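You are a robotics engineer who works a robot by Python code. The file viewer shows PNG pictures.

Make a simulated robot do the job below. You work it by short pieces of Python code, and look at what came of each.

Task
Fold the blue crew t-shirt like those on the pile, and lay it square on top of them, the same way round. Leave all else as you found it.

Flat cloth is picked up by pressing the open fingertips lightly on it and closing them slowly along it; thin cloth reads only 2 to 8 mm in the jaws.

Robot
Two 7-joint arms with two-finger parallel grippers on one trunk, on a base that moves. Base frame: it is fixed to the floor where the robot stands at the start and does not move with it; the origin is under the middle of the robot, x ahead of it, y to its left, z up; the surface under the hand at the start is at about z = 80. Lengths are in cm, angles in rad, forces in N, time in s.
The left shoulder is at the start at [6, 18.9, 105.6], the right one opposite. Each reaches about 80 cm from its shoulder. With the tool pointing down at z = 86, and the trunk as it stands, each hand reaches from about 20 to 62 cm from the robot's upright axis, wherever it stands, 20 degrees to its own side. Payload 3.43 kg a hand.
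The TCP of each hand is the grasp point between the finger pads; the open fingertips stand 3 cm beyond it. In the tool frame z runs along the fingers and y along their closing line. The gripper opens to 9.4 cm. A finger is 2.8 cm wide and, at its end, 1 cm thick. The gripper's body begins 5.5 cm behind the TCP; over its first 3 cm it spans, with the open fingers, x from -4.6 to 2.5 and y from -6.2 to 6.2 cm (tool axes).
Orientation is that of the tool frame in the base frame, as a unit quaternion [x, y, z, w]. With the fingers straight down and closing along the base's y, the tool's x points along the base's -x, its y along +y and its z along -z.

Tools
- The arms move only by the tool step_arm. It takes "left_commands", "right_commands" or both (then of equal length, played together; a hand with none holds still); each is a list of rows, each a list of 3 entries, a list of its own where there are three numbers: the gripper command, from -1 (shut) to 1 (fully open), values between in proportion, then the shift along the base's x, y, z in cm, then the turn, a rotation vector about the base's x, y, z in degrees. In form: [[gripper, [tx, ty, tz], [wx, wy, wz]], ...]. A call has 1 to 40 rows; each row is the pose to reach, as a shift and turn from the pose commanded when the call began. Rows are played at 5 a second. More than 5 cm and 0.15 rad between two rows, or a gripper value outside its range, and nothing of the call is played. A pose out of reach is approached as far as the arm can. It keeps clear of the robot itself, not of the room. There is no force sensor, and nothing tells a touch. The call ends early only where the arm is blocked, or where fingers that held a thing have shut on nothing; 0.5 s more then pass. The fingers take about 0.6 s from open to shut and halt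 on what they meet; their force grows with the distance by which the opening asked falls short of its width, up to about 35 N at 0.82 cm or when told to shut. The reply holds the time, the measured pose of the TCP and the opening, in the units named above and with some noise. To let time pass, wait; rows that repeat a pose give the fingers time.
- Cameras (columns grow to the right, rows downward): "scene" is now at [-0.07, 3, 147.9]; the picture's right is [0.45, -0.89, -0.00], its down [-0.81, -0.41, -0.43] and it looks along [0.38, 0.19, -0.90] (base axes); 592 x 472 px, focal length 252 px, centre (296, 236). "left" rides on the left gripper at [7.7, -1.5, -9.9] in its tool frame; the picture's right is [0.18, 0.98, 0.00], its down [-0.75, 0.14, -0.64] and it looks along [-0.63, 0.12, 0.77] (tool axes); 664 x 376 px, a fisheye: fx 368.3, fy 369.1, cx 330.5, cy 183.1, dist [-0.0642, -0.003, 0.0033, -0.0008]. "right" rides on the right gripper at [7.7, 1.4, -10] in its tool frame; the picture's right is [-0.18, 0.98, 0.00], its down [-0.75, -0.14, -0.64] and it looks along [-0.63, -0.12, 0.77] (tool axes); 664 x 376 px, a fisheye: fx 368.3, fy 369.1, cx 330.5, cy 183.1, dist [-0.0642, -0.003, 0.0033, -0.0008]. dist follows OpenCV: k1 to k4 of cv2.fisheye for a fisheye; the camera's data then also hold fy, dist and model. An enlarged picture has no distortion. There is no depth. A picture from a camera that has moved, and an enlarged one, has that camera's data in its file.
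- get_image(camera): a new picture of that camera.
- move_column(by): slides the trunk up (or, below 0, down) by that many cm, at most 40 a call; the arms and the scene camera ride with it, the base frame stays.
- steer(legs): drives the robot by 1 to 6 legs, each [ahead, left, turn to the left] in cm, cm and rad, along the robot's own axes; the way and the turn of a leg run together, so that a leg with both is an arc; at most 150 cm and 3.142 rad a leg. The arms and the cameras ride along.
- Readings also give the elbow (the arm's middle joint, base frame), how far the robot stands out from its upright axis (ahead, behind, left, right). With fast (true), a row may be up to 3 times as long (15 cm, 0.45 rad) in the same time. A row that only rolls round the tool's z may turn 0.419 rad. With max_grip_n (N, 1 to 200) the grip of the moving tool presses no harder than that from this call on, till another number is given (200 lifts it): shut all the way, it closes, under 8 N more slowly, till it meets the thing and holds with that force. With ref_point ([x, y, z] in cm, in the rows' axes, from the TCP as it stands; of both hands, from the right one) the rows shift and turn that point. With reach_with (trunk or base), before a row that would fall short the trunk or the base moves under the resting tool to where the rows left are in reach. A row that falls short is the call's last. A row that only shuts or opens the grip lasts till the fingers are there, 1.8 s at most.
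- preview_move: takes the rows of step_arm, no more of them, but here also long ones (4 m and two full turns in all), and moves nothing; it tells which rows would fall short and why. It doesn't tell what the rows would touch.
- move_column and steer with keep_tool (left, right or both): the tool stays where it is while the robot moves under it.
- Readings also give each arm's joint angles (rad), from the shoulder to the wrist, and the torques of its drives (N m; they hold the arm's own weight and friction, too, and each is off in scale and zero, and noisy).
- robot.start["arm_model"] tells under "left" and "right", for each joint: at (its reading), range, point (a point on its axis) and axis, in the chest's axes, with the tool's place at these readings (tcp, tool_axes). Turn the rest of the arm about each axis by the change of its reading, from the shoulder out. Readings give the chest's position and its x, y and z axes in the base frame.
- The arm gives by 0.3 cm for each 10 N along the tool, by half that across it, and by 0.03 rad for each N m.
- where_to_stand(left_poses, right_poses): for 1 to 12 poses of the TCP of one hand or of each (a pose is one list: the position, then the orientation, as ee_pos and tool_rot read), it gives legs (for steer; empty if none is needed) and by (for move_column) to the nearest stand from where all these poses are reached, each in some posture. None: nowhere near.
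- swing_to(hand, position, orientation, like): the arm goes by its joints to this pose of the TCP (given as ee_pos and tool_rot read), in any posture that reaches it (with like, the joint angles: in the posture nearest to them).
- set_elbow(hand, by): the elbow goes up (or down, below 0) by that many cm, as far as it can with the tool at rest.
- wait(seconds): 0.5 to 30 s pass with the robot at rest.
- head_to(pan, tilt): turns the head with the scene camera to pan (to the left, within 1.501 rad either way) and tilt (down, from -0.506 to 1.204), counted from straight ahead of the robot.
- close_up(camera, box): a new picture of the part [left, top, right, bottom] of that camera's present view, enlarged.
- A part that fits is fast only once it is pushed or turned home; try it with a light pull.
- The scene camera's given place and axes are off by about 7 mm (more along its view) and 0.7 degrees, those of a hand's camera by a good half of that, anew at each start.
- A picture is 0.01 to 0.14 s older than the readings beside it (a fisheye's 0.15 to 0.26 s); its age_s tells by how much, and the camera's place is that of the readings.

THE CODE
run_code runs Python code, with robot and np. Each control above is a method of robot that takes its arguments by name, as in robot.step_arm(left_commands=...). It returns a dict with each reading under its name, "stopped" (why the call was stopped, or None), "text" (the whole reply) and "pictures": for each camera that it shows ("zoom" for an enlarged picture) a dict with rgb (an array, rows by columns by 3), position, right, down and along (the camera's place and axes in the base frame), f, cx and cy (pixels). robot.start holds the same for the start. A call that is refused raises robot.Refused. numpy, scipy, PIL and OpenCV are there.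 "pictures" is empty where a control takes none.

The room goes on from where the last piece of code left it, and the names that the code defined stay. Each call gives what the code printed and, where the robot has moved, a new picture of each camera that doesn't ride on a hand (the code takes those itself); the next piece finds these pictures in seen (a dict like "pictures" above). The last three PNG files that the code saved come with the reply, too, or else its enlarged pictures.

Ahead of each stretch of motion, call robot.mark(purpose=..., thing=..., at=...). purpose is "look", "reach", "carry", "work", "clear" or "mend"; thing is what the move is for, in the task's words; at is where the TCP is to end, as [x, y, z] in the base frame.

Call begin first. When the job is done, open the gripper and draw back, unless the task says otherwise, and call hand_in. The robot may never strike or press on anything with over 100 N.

Request:
begin()

```text
The code runs in /workdir/runs/start0.
time_s: 0.0
left_ee_pos: [44.08, 23.37, 99.9]
left_tool_rot: [0.001, 1.0, 0.0, -0.002]
left_gripper_width: 9.41
left_joint angles: [0.115, 0.253, 0.218, 1.724, -0.002, 0.948, -0.115]
left_joint torques: [1.39, -7.26, -8.56, -5.8, -0.24, 0.0, 0.07]
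left_elbow: [20.19, 20.51, 133.5]
right_ee_pos: [34.63, -5.29, 94.29]
right_tool_rot: [-0.002, 1.0, 0.003, 0.0]
right_gripper_width: 9.41
right_joint angles: [-0.44, 0.129, 0.326, 2.025, 0.009, 0.66, 0.431]
right_joint torques: [0.39, -7.55, -6.89, -4.03, 0.02, 0.04, -0.04]
right_elbow: [16.99, -13.72, 134.01]
trunk travel left (down, up): [-62.8, 36.2]
robot x, y, heading: [-0.1, -0.12, -0.001]
stands out: [49.0, 23.0, 29.0, 28.0]
chest position: [0.12, 0.05, 105.52]
chest axes: [[1.0, 0.0, -0.0013], [0.0, 1.0, -0.0005], [0.0013, 0.0005, 1.0]]
head pan, tilt: [0.473, 1.129]
at 0 s; pictures: scene
```

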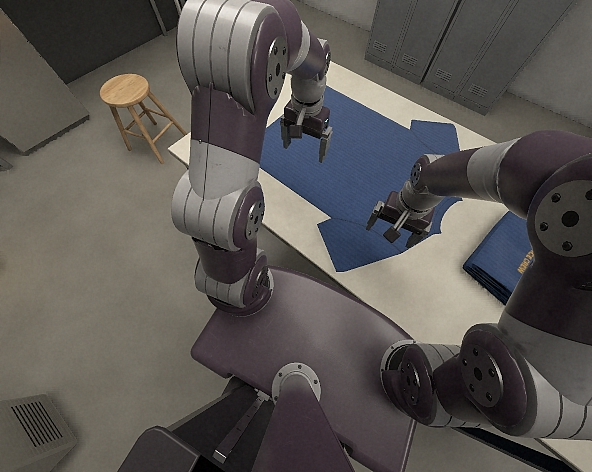

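```python
from PIL import Image
print(robot.start.keys())
print(robot.start['arm_model'])
for c in ['scene','left','right']:
    r=robot.get_image(camera=c)
    p=r['pictures'][c]
    print(c,{k:v for k,v in p.items() if k!='rgb'})
    im=Image.fromarray(p['rgb']); im=im.resize((im.width*2,im.height*2),Image.LANCZOS); im.save(f'{c}.png')
```

```text
dict_keys(['stopped', 'text', 'time_s', 'left_ee_pos', 'left_tool_rot', 'left_gripper_width', 'left_joint angles', 'left_joint torques', 'left_elbow', 'right_ee_pos', 'right_tool_rot', 'right_gripper_width', 'right_joint angles', 'right_joint torques', 'right_elbow', 'trunk travel left (down, up)', 'robot x, y, heading', 'stands out', 'chest position', 'chest axes', 'head pan, tilt', 'pictures', 'arm_model'])
{'left': {'at': [0.11554, 0.2536, 0.21747, 1.72473, -0.00175, 0.94736, -0.11572], 'range': [[-2.25147, 2.25147], [-0.31416, 2.70526], [-0.45379, 1.65806], [0.03491, 2.56563], [-2.86234, 2.86234], [-2.00713, 0.95993], [-3.00197, 3.00197]], 'point': [[5.88, 18.84, -9.94], [5.87, 18.83, 0.06], [9.81, 19.29, 15.43], [20.02, 20.47, 28.02], [29.01, 21.51, 25.78], [43.84, 23.23, 15.04], [43.84, 23.25, 8.04]], 'axis': [[-0.0013, -0.0005, 1.0], [-0.1152, 0.9933, 0.0003], [-0.1152, 0.9933, 0.0003], [-0.1152, 0.9933, 0.0003], [-0.8063, -0.0937, 0.584], [-0.1142, 0.9935, 0.0017], [0.0004, -0.0017, 1.0]], 'slides': [False, False, False, False, False, False, False], 'tcp': [43.83, 23.27, -5.46], 'tool_axes': [[-1.0, 0.0013, 0.0004], [0.0013, 1.0, 0.0017], [-0.0004, 0.0017, -1.0]]}, 'right': {'at': [-0.4407, 0.12881, 0.32568, 2.02423, 0.0082, 0.66008, 0.43145], 'range': [[-2.25147, 2.25147], [-0.31416, 2.70526], [-0.45379, 1.65806], [0.03491, 2.56563], [-2.86234, 2.86234], [-2.00713, 0.95993], [-3.00197, 3.00197]], 'point': [[5.88, -18.93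, -9.96], [5.87, -18.93, 0.04], [7.69, -18.07, 15.79], [16.8, -13.77, 28.54], [24.09, -10.33, 23.87], [34.35, -5.5, 9.38], [34.36, -5.45, 2.38]], 'axis': [[0.0013, 0.0005, -1.0], [-0.4265, 0.9045, -0.0001], [-0.4265, 0.9045, -0.0001], [-0.4265, 0.9045, -0.0001], [0.5577, 0.2629, -0.7874], [-0.4207, 0.9072, 0.0049], [0.0017, 0.0062, -1.0]], 'slides': [False, False, False, False, False, False, False], 'tcp': [34.39, -5.37, -11.12], 'tool_axes': [[-1.0, -0.0027, -0.0017], [-0.0027, 1.0, 0.0062], [0.0017, 0.0062, -1.0]]}}
scene {'position': array([-7.000e-02,  3.000e+00,  1.479e+02]), 'right': array([ 4.548e-01, -8.906e-01, -2.000e-04]), 'down': array([-0.8057, -0.4114, -0.4261]), 'along': array([ 0.3794,  0.1939, -0.9047]), 'f': 251.5, 'cx': 296.0, 'cy': 236.0, 'age_s': 0.033}
left {'position': array([ 36.34,  21.93, 109.75]), 'right': array([-1.836e-01,  9.829e-01,  9.000e-04]), 'down': array([0.7555, 0.1406, 0.6399]), 'along': array([ 0.6289,  0.1181, -0.7685]), 'f': 368.3, 'cx': 330.5, 'cy': 183.1, 'fy': 369.1, 'dist': array([-0.0642, -0.003 ,  0.0033, -0.0008]), 'model': 'fisheye', 'age_s': 0.208}
right {'position': array([ 26.84,  -3.89, 104.28]), 'right': array([0.1805, 0.9836, 0.0047]), 'down': array([ 0.7545, -0.1415,  0.6408]), 'along': array([ 0.6309, -0.1121, -0.7677]), 'f': 368.3, 'cx': 330.5, 'cy': 183.1, 'fy': 369.1, 'dist': array([-0.0642, -0.003 ,  0.0033, -0.0008]), 'model': 'fisheye', 'age_s': 0.201}
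at 0 s; pictures: scene.png, left.png, right.png
```

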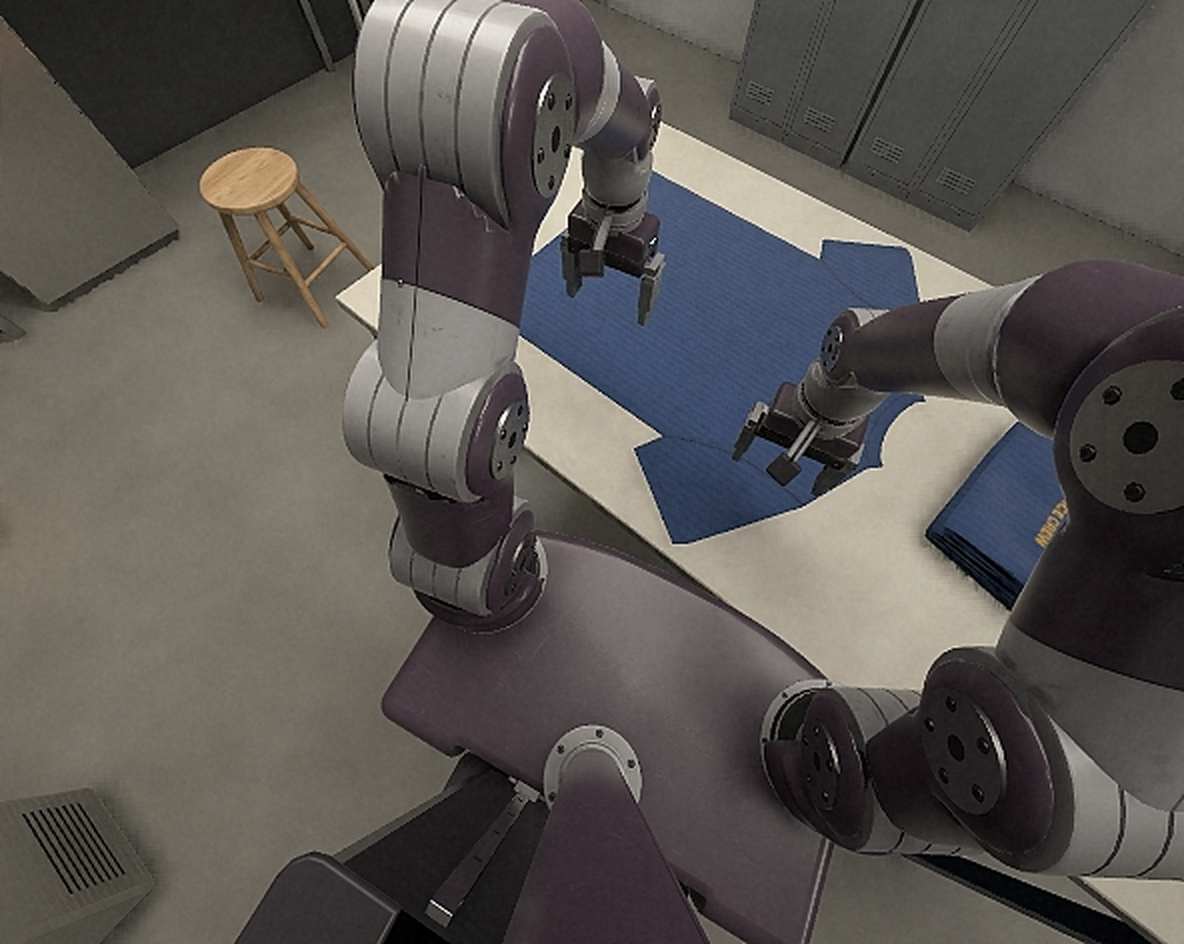

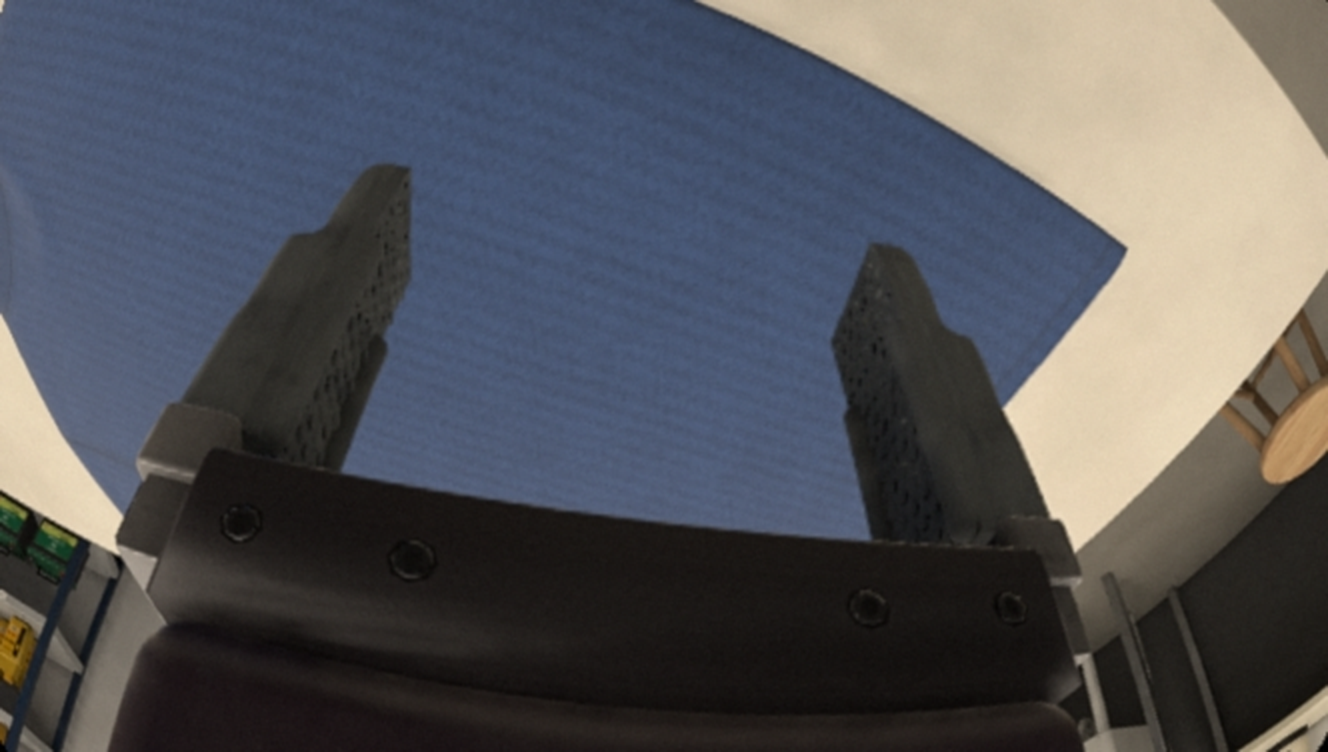

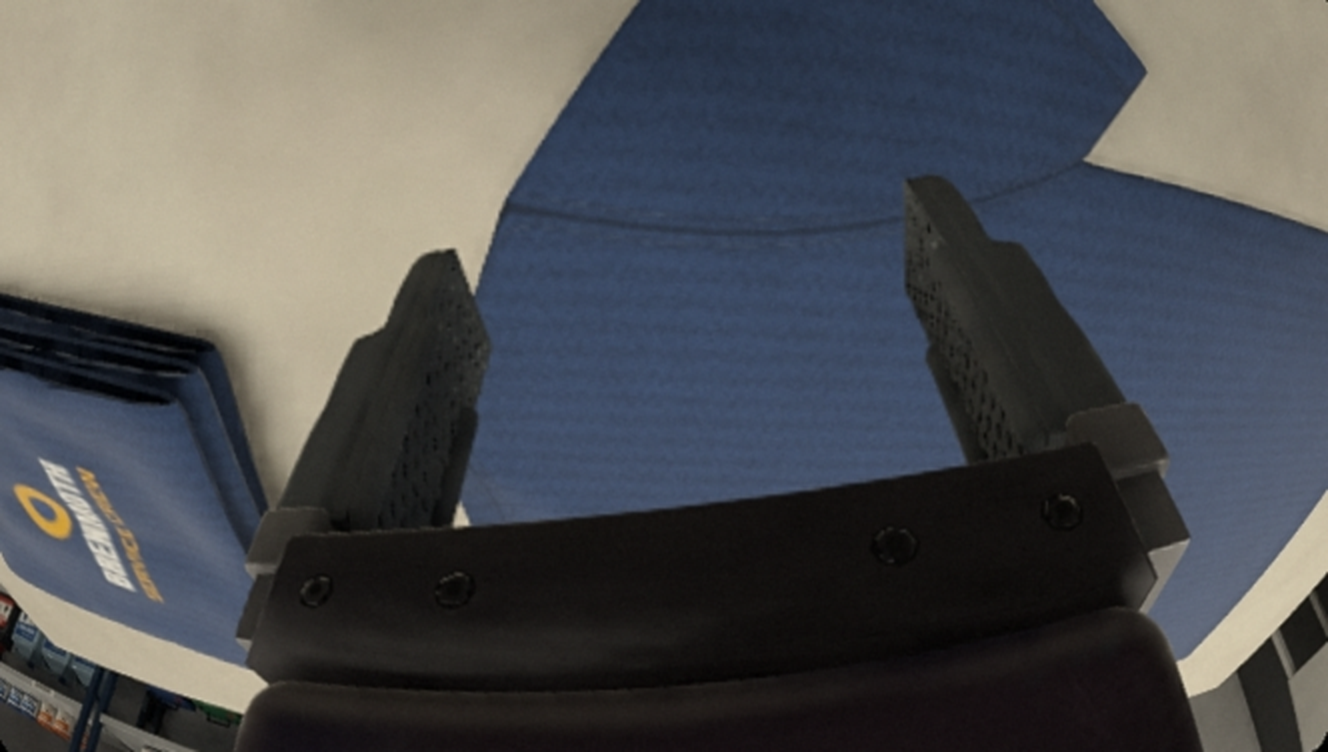

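```python
import cv2
from PIL import ImageDraw
def proj(p,P):
    P=np.asarray(P,float); d=P-p['position']
    x=d@p['right']; y=d@p['down']; z=d@p['along']
    if p.get('model')=='fisheye':
        r=np.hypot(x,y); th=np.arctan2(r,z); k=p['dist']
        td=th*(1+k[0]*th**2+k[1]*th**4+k[2]*th**6+k[3]*th**8)
        s=td/np.maximum(r,1e-9)
        u=p['cx']+p['f']*x*s; v=p['cy']+p['fy']*y*s
        bad=th>1.4
    else:
        bad=z<1e-3; z=np.where(bad,1,z)
        u=p['cx']+p['f']*x/z; v=p['cy']+p.get('fy',p['f'])*y/z
    return np.where(bad,-1e4,u),np.where(bad,-1e4,v)
def ray(p,u,v):
    x=(u-p['cx'])/p['f']; y=(v-p['cy'])/p.get('fy',p['f'])
    if p.get('model')=='fisheye':
        td=np.hypot(x,y); k=p['dist']; th=td
        for i in range(20):
            th=td/(1+k[0]*th**2+k[1]*th**4+k[2]*th**6+k[3]*th**8)
        s=np.sin(th)/max(td,1e-9); d=x*s*p['right']+y*s*p['down']+np.cos(th)*p['along']
    else:
        d=x*p['right']+y*p['down']+p['along']
    return d/np.linalg.norm(d)
def hit(p,u,v,z=80):
    d=ray(p,u,v); t=(z-p['position'][2])/d[2]; return p['position']+t*d
def ortho(p,xr=(10,95),yr=(-65,70),z=80,s=9,name=None,grid=10):
    # up = +x, left = +y
    xs=np.arange(xr[1],xr[0],-1/s); ys=np.arange(yr[1],yr[0],-1/s)
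    Y,X=np.meshgrid(ys,xs); P=np.stack([X,Y,np.full_like(X,z)],-1)
    u,v=proj(p,P)
    img=cv2.remap(np.ascontiguousarray(p['rgb']),u.astype(np.float32),v.astype(np.float32),cv2.INTER_CUBIC)
    if name:
        im=Image.fromarray(img); d=ImageDraw.Draw(im,'RGBA')
        if grid:
          for x in range(int(np.ceil(xr[0]/grid)*grid),int(xr[1])+1,grid):
            r=(xr[1]-x)*s; d.line([(0,r),(im.width,r)],fill=(255,0,0,70)); d.text((2,r+1),str(x),fill=(255,0,0,255))
          for y in range(int(np.ceil(yr[0]/grid)*grid),int(yr[1])+1,grid):
            c=(yr[1]-y)*s; d.line([(c,0),(c,im.height)],fill=(255,0,0,70)); d.text((c+2,2),str(y),fill=(255,0,0,255))
        im.save(name)
    return img
def pic(c): return robot.get_image(camera=c)['pictures'][c]
def zoom(c,box): return robot.close_up(camera=c,box=box)['pictures']['zoom']
def save(p,name,k=2):
    im=Image.fromarray(p['rgb']); im.resize((int(im.width*k),int(im.height*k)),Image.LANCZOS).save(name)
P0={c:pic(c) for c in ['scene','left','right']}
for c in P0: ortho(P0[c],name=f'o_{c}.png')
```

```text
at 0 s; pictures: o_scene.png, o_left.png, o_right.png
```

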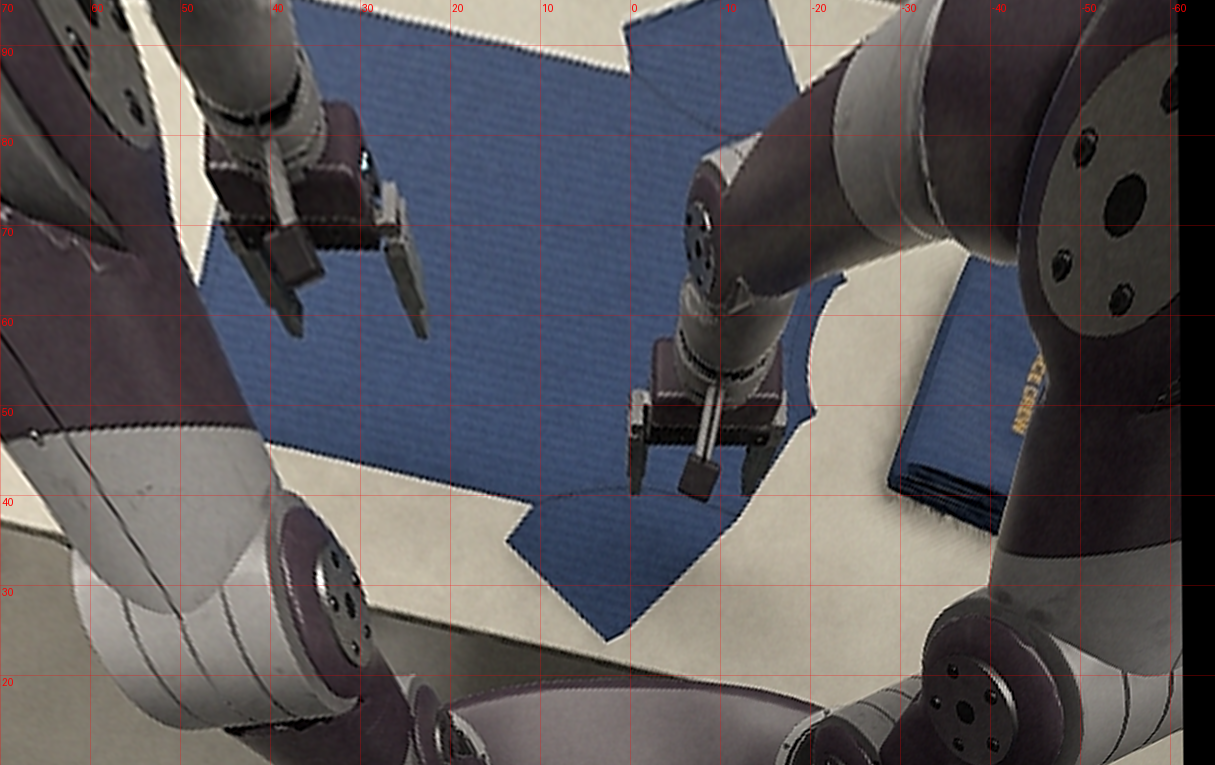

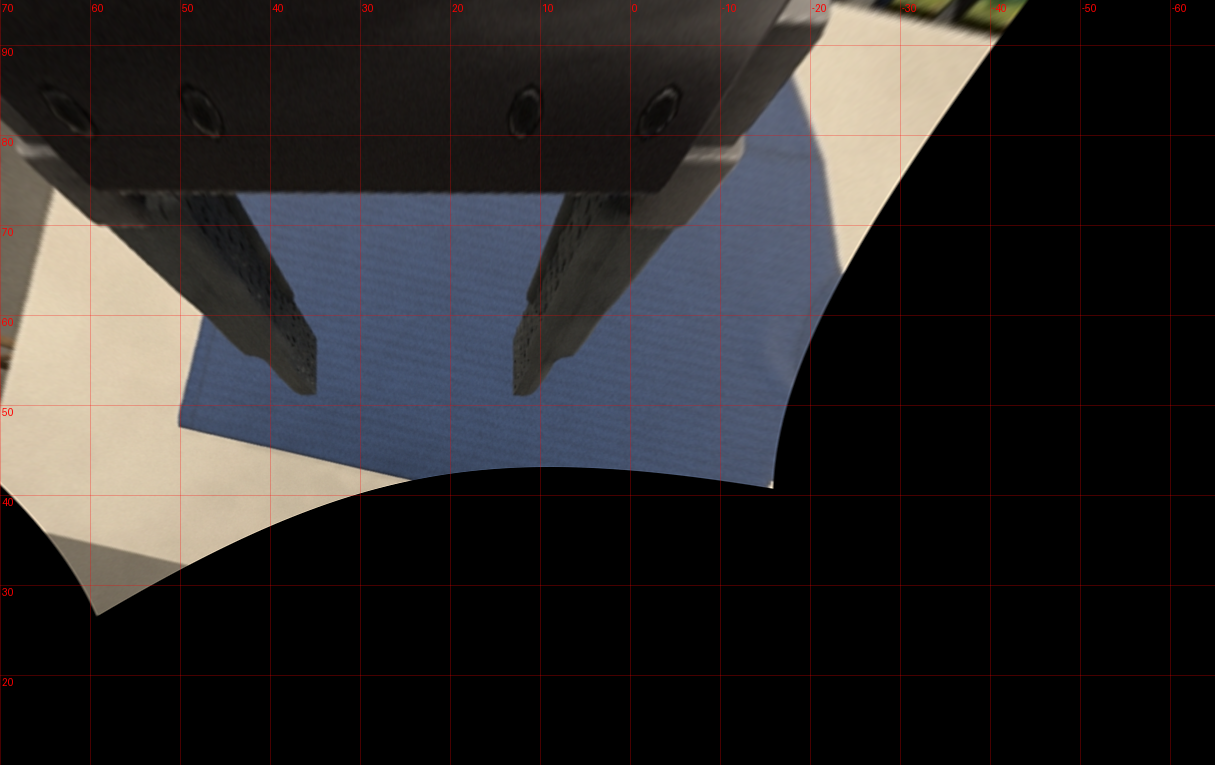

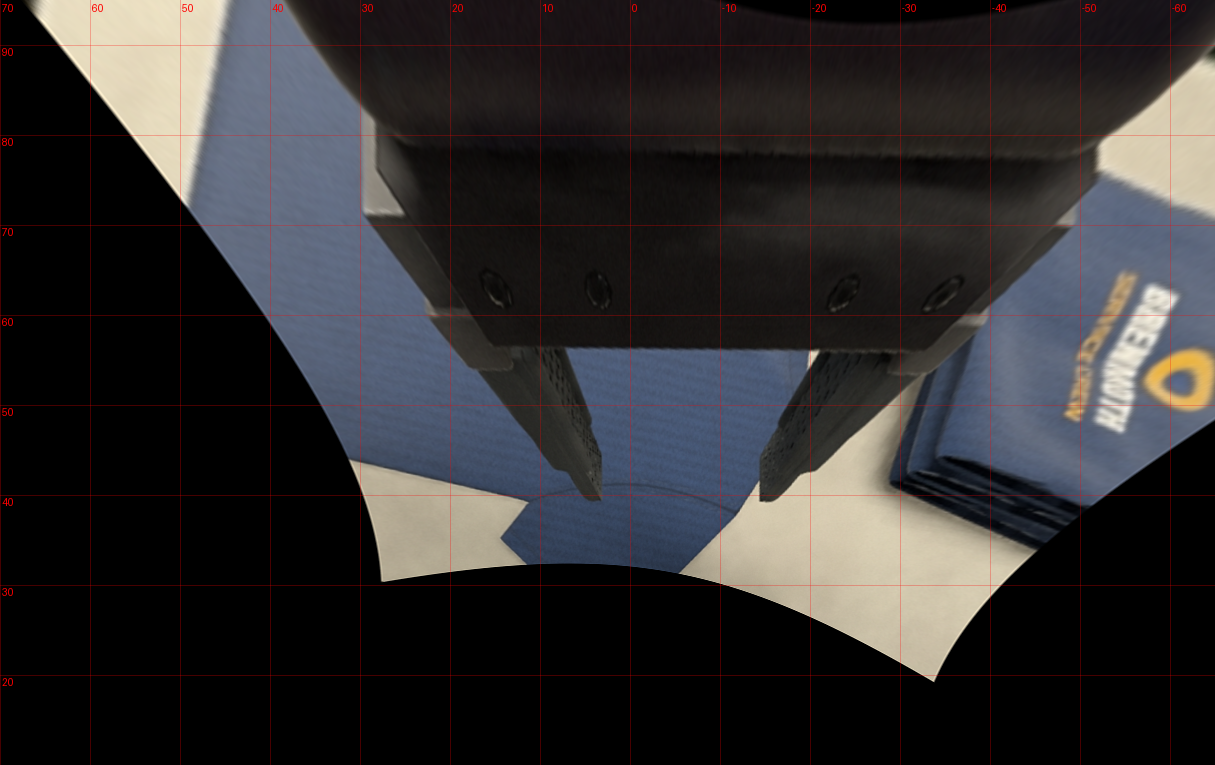

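```python
z1=zoom('right',[0,130,200,330]); save(z1,'z1.png',1.5); print(z1['rgb'].shape)
z2=zoom('scene',[445,195,565,315]); save(z2,'z2.png',1.5)
z3=zoom('right',[0,140,120,220]); save(z3,'z3.png',1.5)
```

```text
(664, 664, 3)
at 0 s; pictures: z1.png, z2.png, z3.png
```

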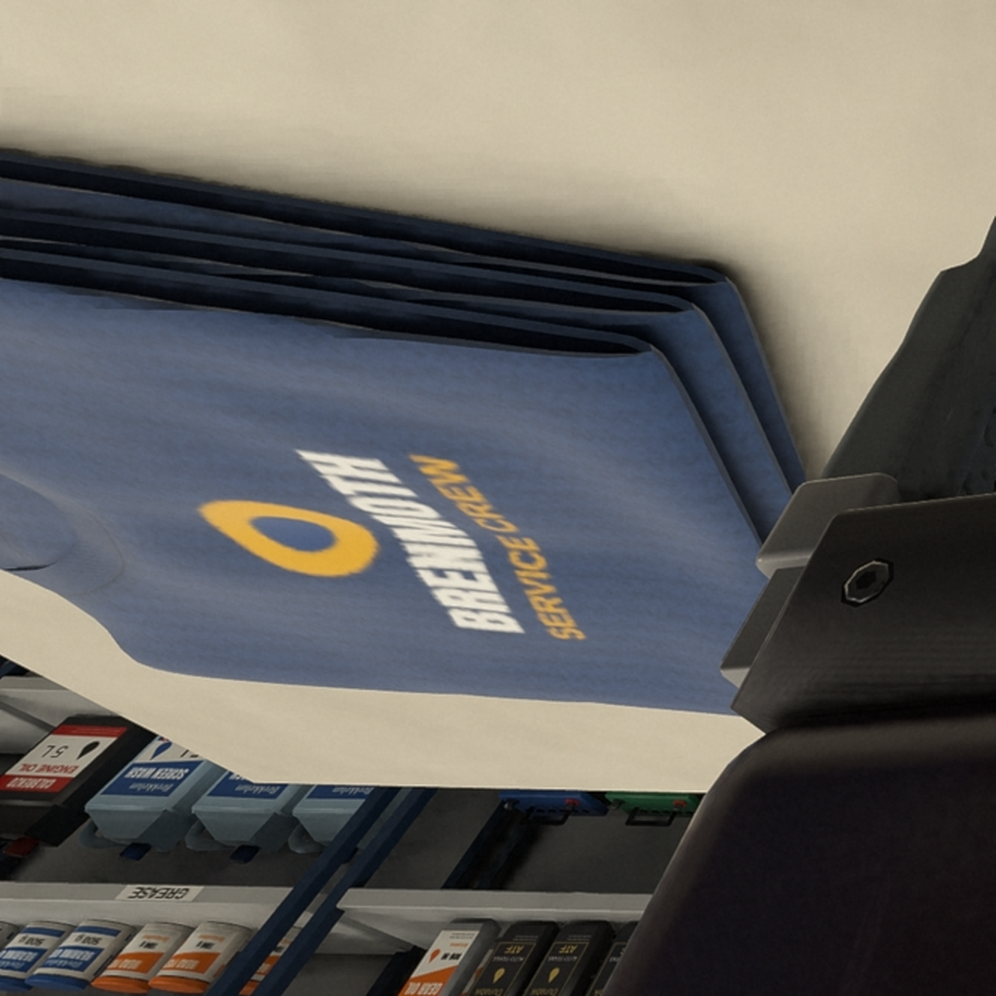

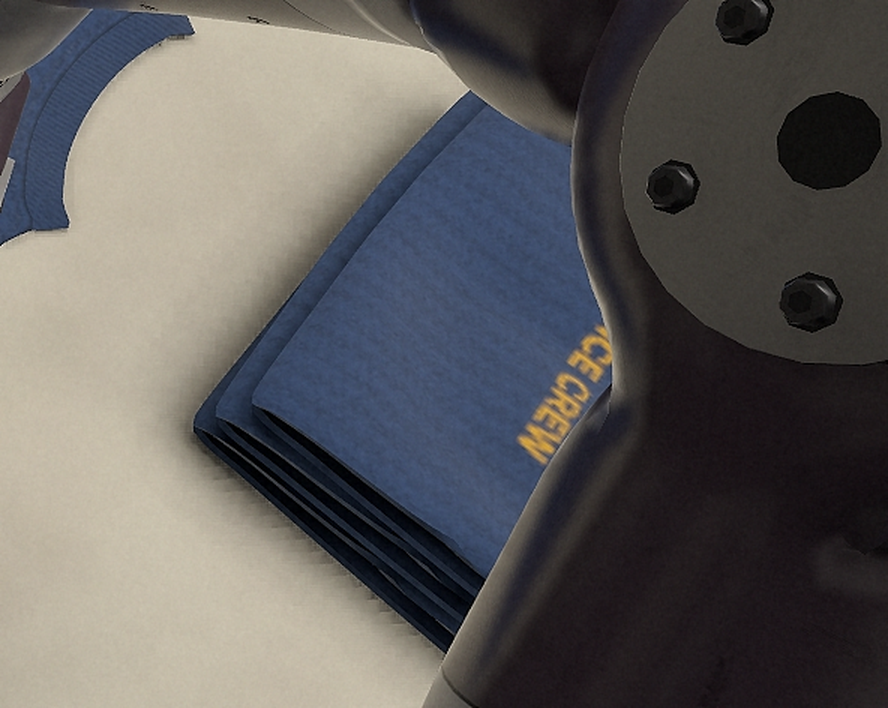

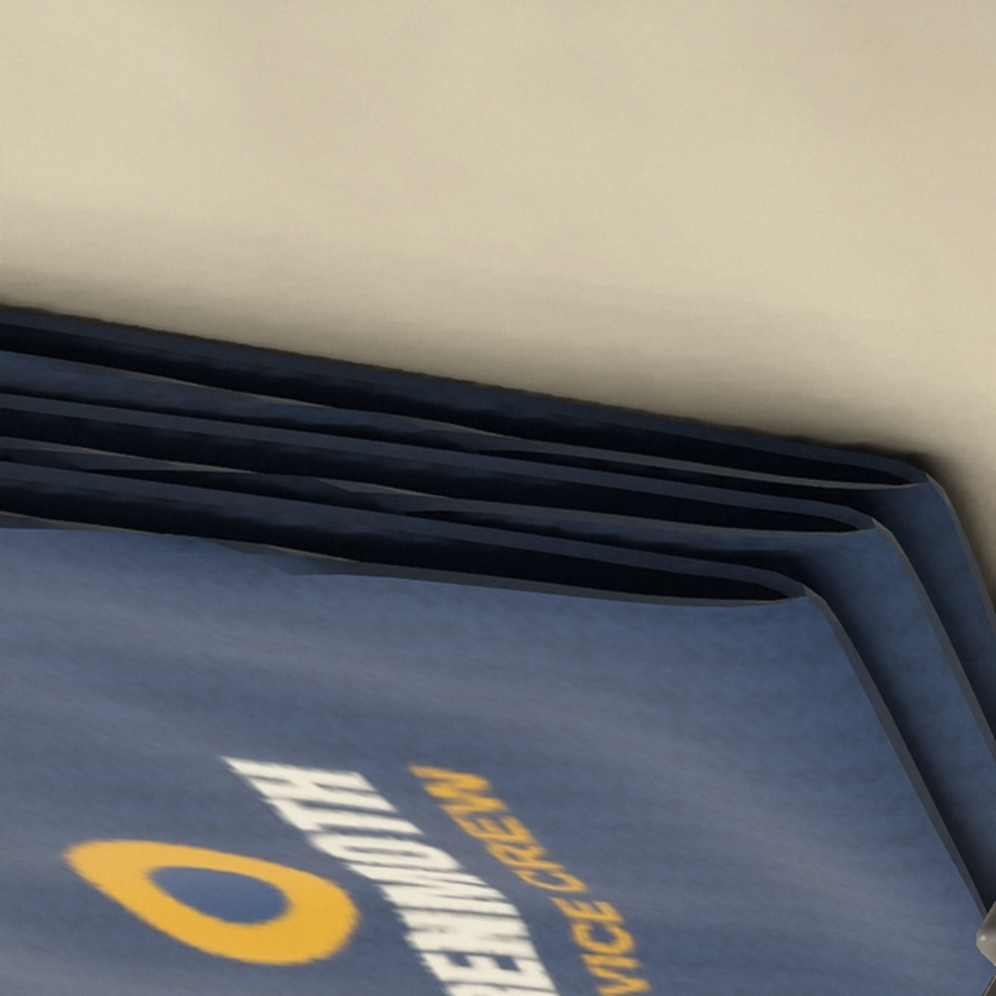

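```python
def tri(obs):
    A=np.zeros((3,3)); b=np.zeros(3)
    for p,u,v in obs:
        d=ray(p,u,v); M=np.eye(3)-np.outer(d,d); A+=M; b+=M@p['position']
    X=np.linalg.solve(A,b)
    return X,[round(float(np.linalg.norm(np.cross(X-p['position'],ray(p,u,v)))),2) for p,u,v in obs]
print('top near corner',tri([(z1,655/1.5,349/1.5),(z2,254/1.5,407/1.5)]))
print('mid near corner',tri([(z1,695/1.5,307/1.5),(z2,217/1.5,418/1.5)]))
print('bot near corner',tri([(z1,728/1.5,278/1.5),(z2,195/1.5,428/1.5)]))
print('W top',tri([(z1,411/1.5,456/1.5),(z2,542/1.5,464/1.5)]))
print('W bot',tri([(z1,457/1.5,461/1.5),(z2,518/1.5,440/1.5)]))
try:
    z4=zoom('right',[-60,140,120,320]); save(z4,'z4.png',1.5)
except Exception as e: print(e)
ortho(z1,xr=(25,80),yr=(-80,-20),z=84.5,s=16,name='o1.png',grid=5)
ortho(P0['scene'],xr=(10,115),yr=(-65,80),z=80,s=8,name='o2.png')
```

```text
top near corner (array([ 41.36914114, -29.27086415,  83.68972381]), [0.29, 0.29])
mid near corner (array([ 41.2204787 , -28.81361917,  81.74946262]), [0.25, 0.25])
bot near corner (array([ 41.58185392, -29.03904793,  79.53906562]), [0.24, 0.24])
W top (array([ 43.69477147, -40.44656707,  84.85010424]), [0.3, 0.3])
W bot (array([ 44.54586614, -39.55040083,  84.57243911]), [0.28, 0.28])
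-60 is not a number from 0 to 664
at 0 s; pictures: o1.png, o2.png
```

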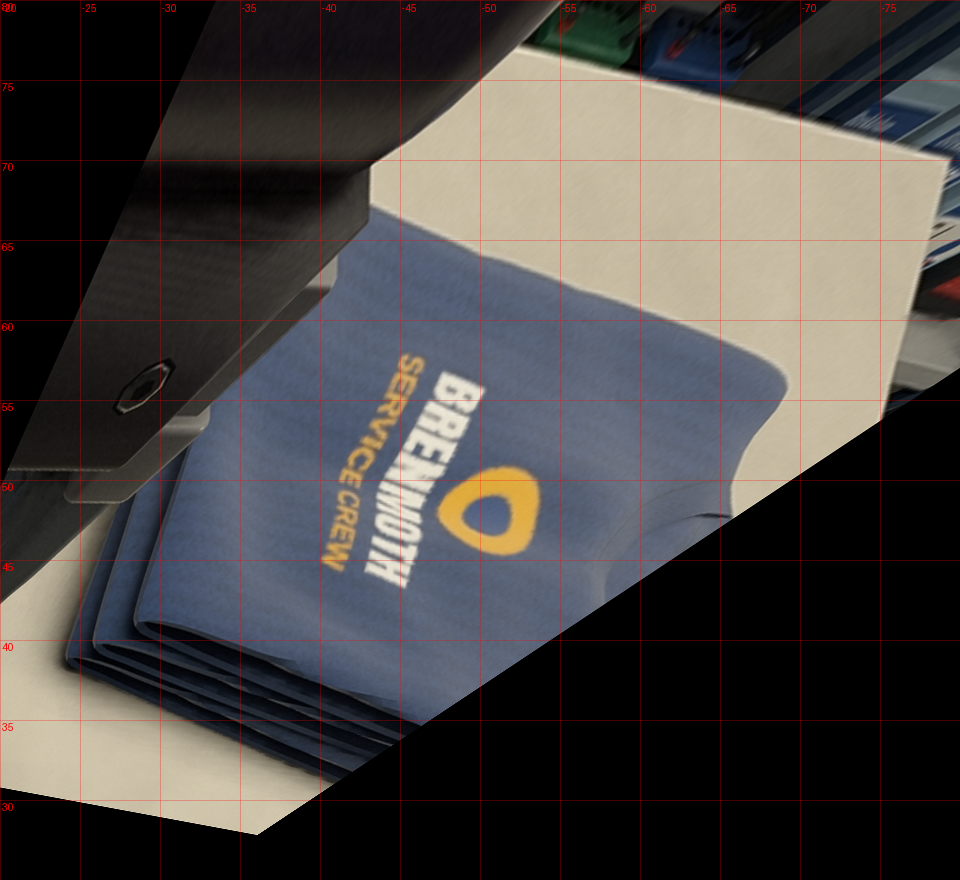

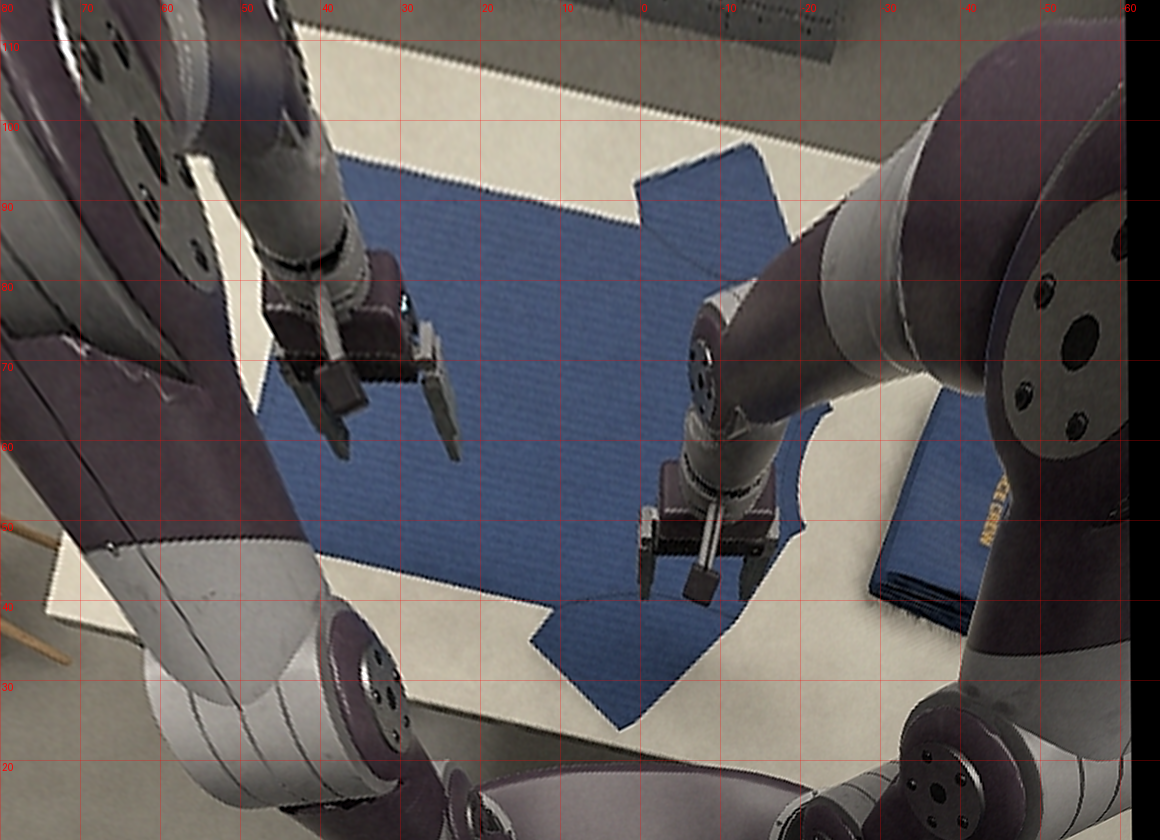

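```python
a=zoom('scene',[160,130,400,370]); save(a,'z1.png',1.6)
b=zoom('scene',[400,340,592,472]); save(b,'z2.png',1.6)
c=zoom('scene',[110,300,330,472]); save(c,'z3.png',1.6)
print(robot.start['text'])
```

```text
time_s: 0.0
left_ee_pos: [44.08, 23.37, 99.9]
left_tool_rot: [0.001, 1.0, 0.0, -0.002]
left_gripper_width: 9.41
left_joint angles: [0.115, 0.253, 0.218, 1.724, -0.002, 0.948, -0.115]
left_joint torques: [1.39, -7.26, -8.56, -5.8, -0.24, 0.0, 0.07]
left_elbow: [20.19, 20.51, 133.5]
right_ee_pos: [34.63, -5.29, 94.29]
right_tool_rot: [-0.002, 1.0, 0.003, 0.0]
right_gripper_width: 9.41
right_joint angles: [-0.44, 0.129, 0.326, 2.025, 0.009, 0.66, 0.431]
right_joint torques: [0.39, -7.55, -6.89, -4.03, 0.02, 0.04, -0.04]
right_elbow: [16.99, -13.72, 134.01]
trunk travel left (down, up): [-62.8, 36.2]
robot x, y, heading: [-0.1, -0.12, -0.001]
stands out: [49.0, 23.0, 29.0, 28.0]
chest position: [0.12, 0.05, 105.52]
chest axes: [[1.0, 0.0, -0.0013], [0.0, 1.0, -0.0005], [0.0013, 0.0005, 1.0]]
head pan, tilt: [0.473, 1.129]
at 0 s; pictures: z1.png, z2.png, z3.png
```

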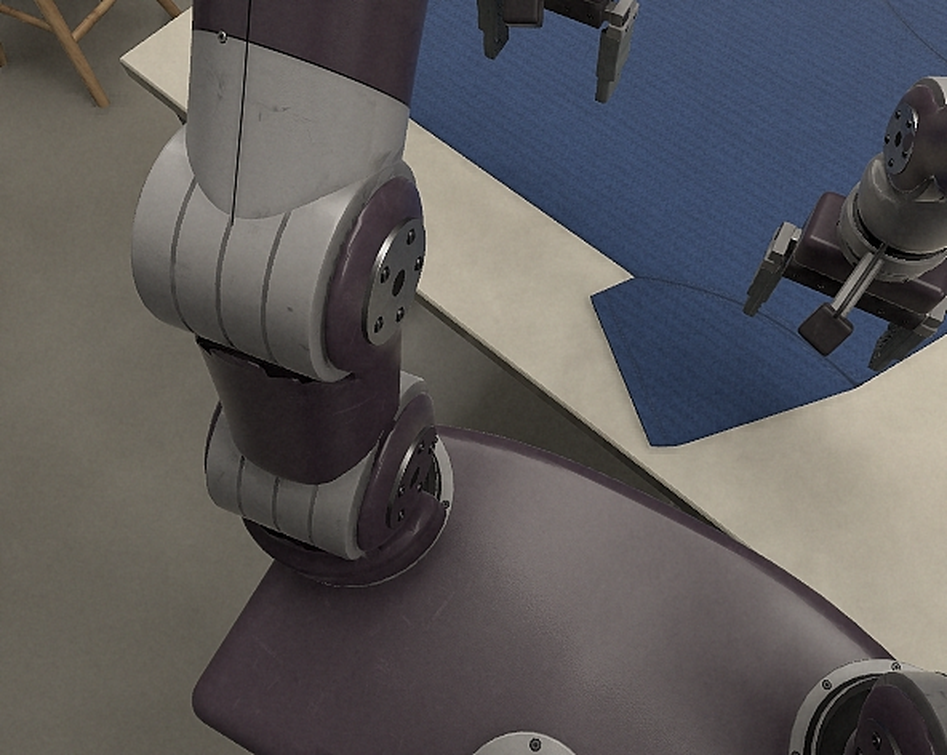

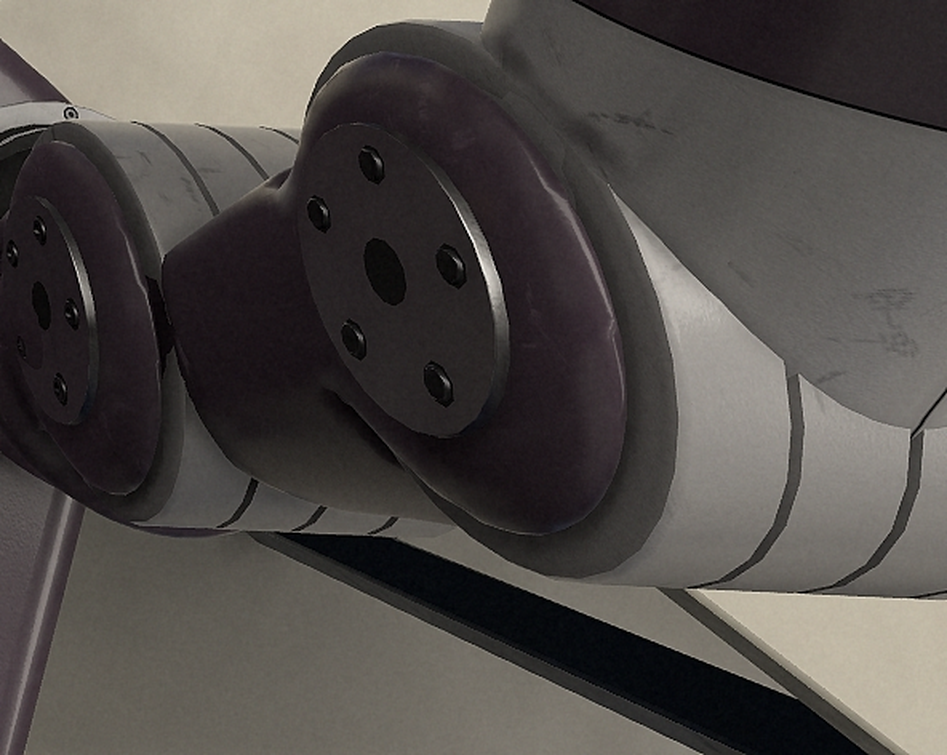

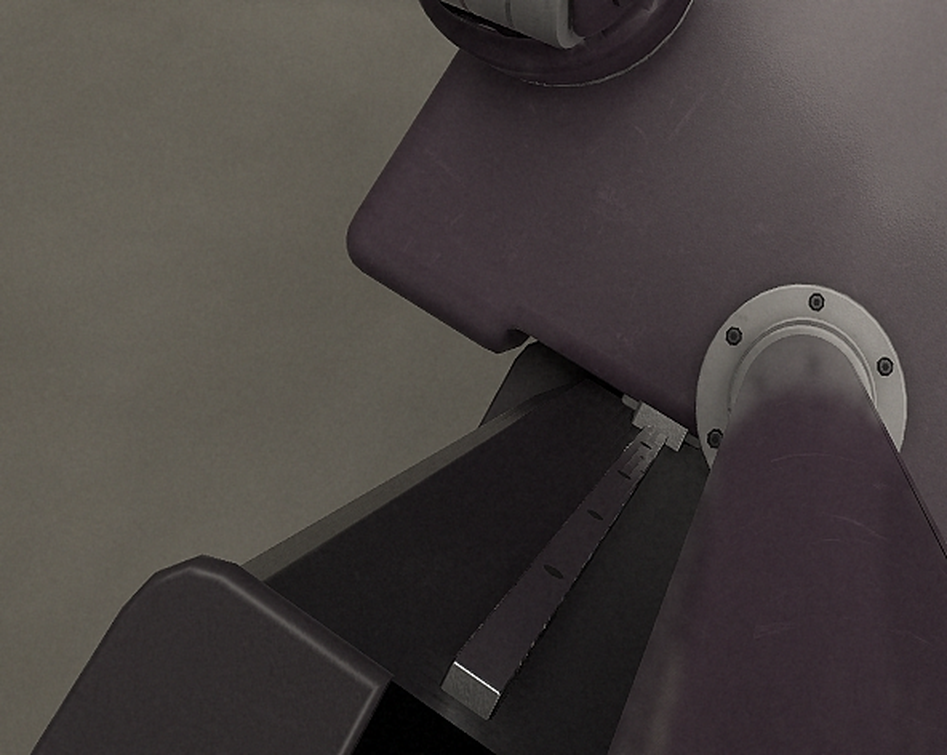

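```python
print('table',[hit(a,x/1.6,y/1.6,80).round(1) for x,y in [(121,60),(185,109),(420,291),(720,529)]],[hit(b,x/1.6,y/1.6,80).round(1) for x,y in [(690,591),(893,753)]])
print('sleeve',[hit(a,x/1.6,y/1.6,80.2).round(1) for x,y in [(634,277),(591,296),(652,445),(675,446),(862,383),(412,120)]])
s1=zoom('scene',[390,100,490,200]); save(s1,'z1.png',1.6)
s2=zoom('scene',[250,50,370,170]); save(s2,'z2.png',1.6)
s3=zoom('left',[460,60,640,240]); save(s3,'z3.png',1.4)
print('heater',hit(P0['scene'],75,440,0).round(0),'stool',hit(P0['scene'],162,162,0).round(0))
from scipy.spatial.transform import Rotation as Rot
from scipy.optimize import least_squares
AM=robot.start['arm_model']
def fk(h,q):
    m=AM[h]; R=np.eye(3); t=np.zeros(3); pts=[]
    for i in range(7):
        ax=np.array(m['axis'][i]); ax=ax/np.linalg.norm(ax); p=np.array(m['point'][i])
        pts.append(R@p+t)
        Ri=Rot.from_rotvec(ax*(q[i]-m['at'][i])).as_matrix()
        t=R@(p-Ri@p)+t; R=R@Ri
    return R@np.array(m['tcp'])+t, R@np.array(m['tool_axes']).T, np.array(pts)
def ik(h,p,R,q0=None):
    m=AM[h]; lo,hi=np.array(m['range']).T
    q0=np.array(m['at'] if q0 is None else q0); q0=np.clip(q0,lo+0.021,hi-0.021)
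    def f(q):
        P,Q,_=fk(h,q); return np.r_[P-p,30*Rot.from_matrix(Q@R.T).as_rotvec(),0.05*(q-q0)]
    s=least_squares(f,q0,bounds=(lo+0.02,hi-0.02))
    return s.x,np.linalg.norm(s.fun[:6])
Rdown=np.diag([-1.,1,-1])
for x in [18,20,22,24,26,60,63,65]:
    q,e=ik('right',np.array([x,-23,83-105.5]),Rdown); print(x,q.round(2),round(e,2))
```

```text
table [array([38.2, 73.8, 80. ]), array([35.7, 63. , 80. ]), array([27.9, 28.7, 80. ]), array([19.6, -5.6, 80. ])] [array([  9.2, -51.5,  80. ]), array([  7.2, -59.5,  80. ])]
sleeve [array([38.7, 10.7, 80.2]), array([34.8, 13.6, 80.2]), array([23.8,  2.4, 80.2]), array([24.6,  0.6, 80.2]), array([ 38. , -12.4,  80.2]), array([45.6, 39.9, 80.2])]
heater [-80.  79.   0.] stool [ 71. 153.   0.]
18 [ 0.32 -0.24  0.97  2.42 -0.38  0.    0.05] 0.0
20 [ 0.28 -0.14  0.89  2.39 -0.35  0.    0.07] 0.0
22 [ 0.25 -0.02  0.78  2.38 -0.34  0.    0.09] 0.0
24 [ 0.22  0.11  0.65  2.39 -0.32  0.    0.1 ] 0.0
26 [ 0.2   0.11  0.66  2.3  -0.01  0.06 -0.19] 0.0
60 [ 0.08  1.22 -0.21  1.19 -0.    0.94 -0.07] 0.14
63 [ 0.07  1.27 -0.22  1.1  -0.    0.94 -0.07] 1.86
65 [ 0.07  1.3  -0.22  1.04 -0.    0.94 -0.07] 3.05
at 0 s; pictures: z1.png, z2.png, z3.png
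```

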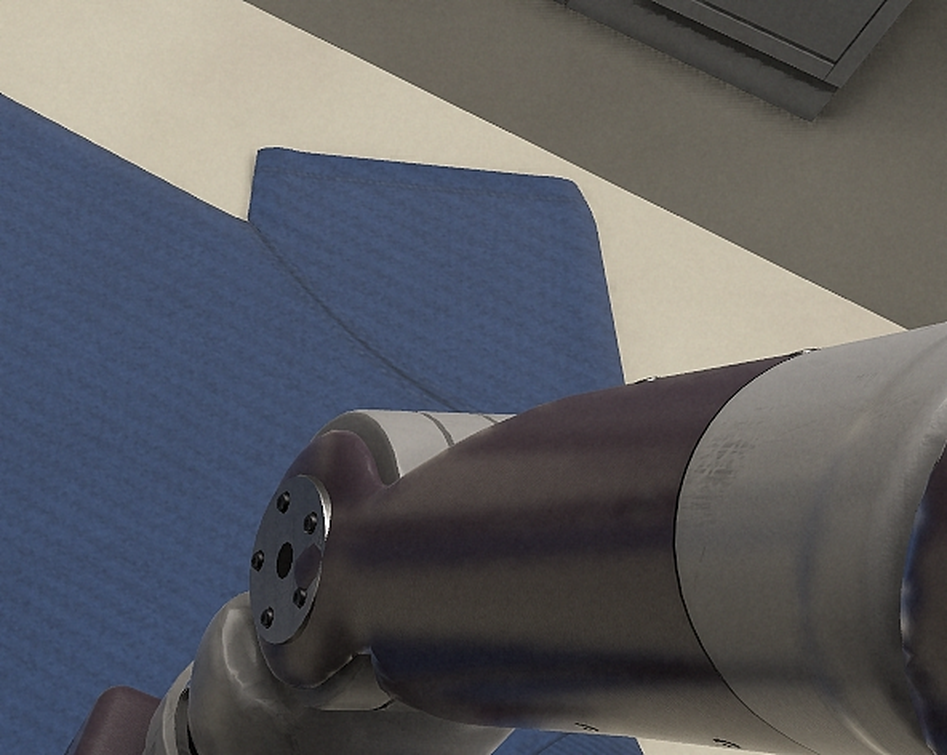

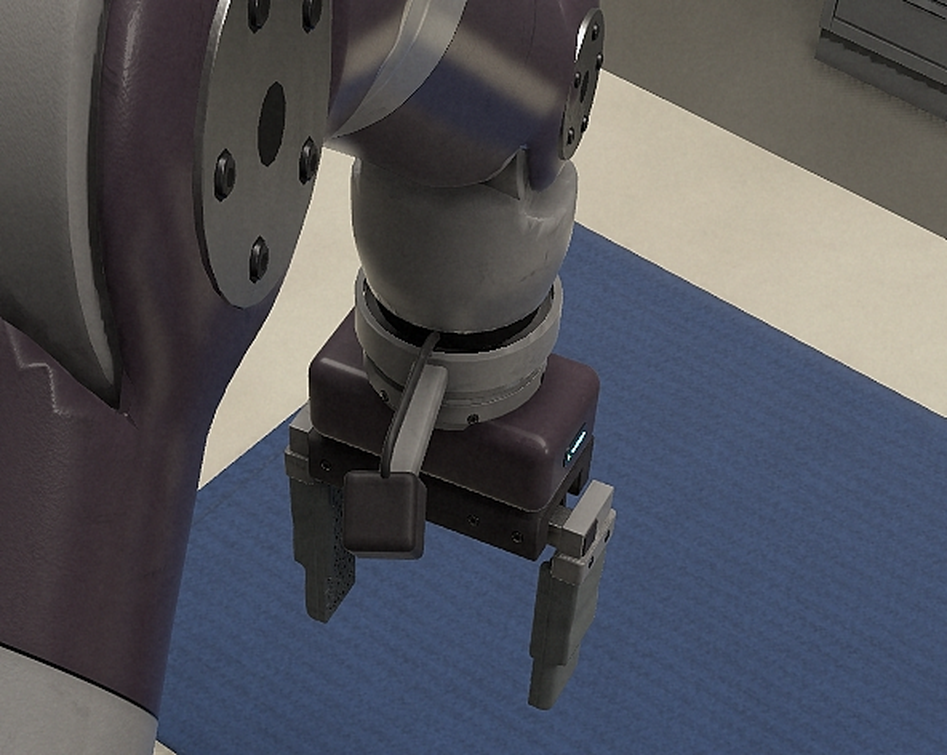

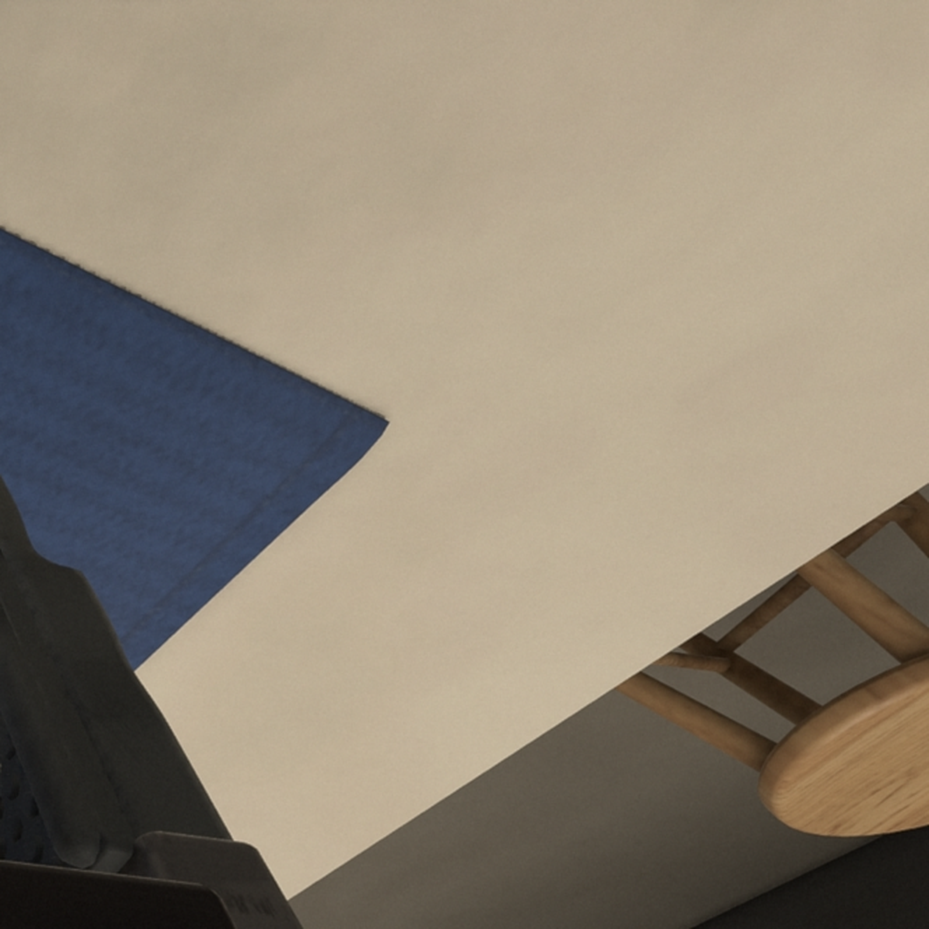

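```python
TH=np.radians(-13.1); RT=Rot.from_rotvec([0,0,TH]).as_matrix()
def B(u,v,z): return RT@np.array([u,v,z],float)
def T(p): return RT.T@np.asarray(p,float)
def hT(p,u,v,z=80.2): return T(hit(p,u,v,z)).round(1)
print('near sleeve',[hT(a,x/1.6,y/1.6) for x,y in [(634,277),(591,296),(652,445),(675,446),(862,383),(412,120)]])
print('far sleeve',[hT(s1,x/1.6,y/1.6) for x,y in [(0,93),(248,222),(259,149),(573,180),(594,215),(624,382)]])
print('far side',[hT(s2,x/1.6,y/1.6) for x,y in [(577,222),(946,418),(199,489),(295,411)]])
print('hem',[hT(s3,x/1.4,y/1.4) for x,y in [(388,422),(0,227),(135,669)]])
print('collar',[hT(z2,x/1.5,y/1.5) for x,y in [(68,228),(194,33),(66,190),(100,90)]])
print('far edge',[hT(s1,x/1.6,y/1.6,80) for x,y in [(243,0),(905,328)]])
def Ry(d): return Rot.from_rotvec([0,np.radians(d),0]).as_matrix()
def Rx(d): return Rot.from_rotvec([np.radians(d),0,0]).as_matrix()
def Rz(d): return Rot.from_rotvec([0,0,np.radians(d)]).as_matrix()
for dz in [0,5,10,15,20]:
    row=[]
    for tilt in [-40,-30,-20,0,15,30,45]:
        R=Ry(-tilt)@Rdown; ok=[];q=None
        for x in range(14,84,2):
            q,e=ik('right',np.array([x,-19,83-105.5-dz]),R,[0,.5,.3,1.7,0,.5,0])
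            if e<0.1 and abs(q[4])<1: ok.append(x)
        row.append((tilt,ok[0],ok[-1]) if ok else (tilt,))
    print(dz,row)
```

```text
near sleeve [array([35.2, 19.2, 80.2]), array([30.9, 21.1, 80.2]), array([22.6,  7.8, 80.2]), array([23.8,  6.1, 80.2]), array([39.8, -3.5, 80.2]), array([35.3, 49.2, 80.2])]
far sleeve [array([84.4, 33.5, 80.2]), array([84.4, 19.3, 80.2]), array([89.3, 21.4, 80.2]), array([97.5,  8.3, 80.2]), array([95.9,  6.5, 80.2]), array([86.6,  0.7, 80.2])]
far side [array([84.5, 58.4, 80.2]), array([84.4, 30. , 80.2]), array([50.6, 60.7, 80.2]), array([59.2, 60.8, 80.2])]
hem [array([35. , 59.6, 80.2]), array([35. , 43.4, 80.2]), array([47.6, 59.8, 80.2])]
collar [array([52.2, -9.2, 80.2]), array([67.4, -9.1, 80.2]), array([54.1, -8.1, 80.2]), array([60.8, -6.8, 80.2])]
far edge [array([99. , 27.6, 80. ]), array([98.7, -8.1, 80. ])]
0 [(-40, 14, 28), (-30, 14, 36), (-20, 14, 44), (0, 16, 60), (15, 20, 68), (30, 22, 74), (45, 16, 78)]
5 [(-40, 14, 30), (-30, 14, 38), (-20, 14, 46), (0, 14, 60), (15, 14, 68), (30, 14, 74), (45, 16, 78)]
10 [(-40, 14, 32), (-30, 14, 40), (-20, 14, 48), (0, 14, 62), (15, 14, 68), (30, 14, 72), (45, 16, 76)]
15 [(-40, 14, 34), (-30, 14, 40), (-20, 14, 48), (0, 14, 60), (15, 14, 66), (30, 14, 72), (45, 14, 74)]
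20 [(-40, 14, 34), (-30, 14, 40), (-20, 14, 48), (0, 14, 60), (15, 14, 66), (30, 14, 70), (45, 14, 72)]
at 0 s; pictures: none, as the robot has not moved
```

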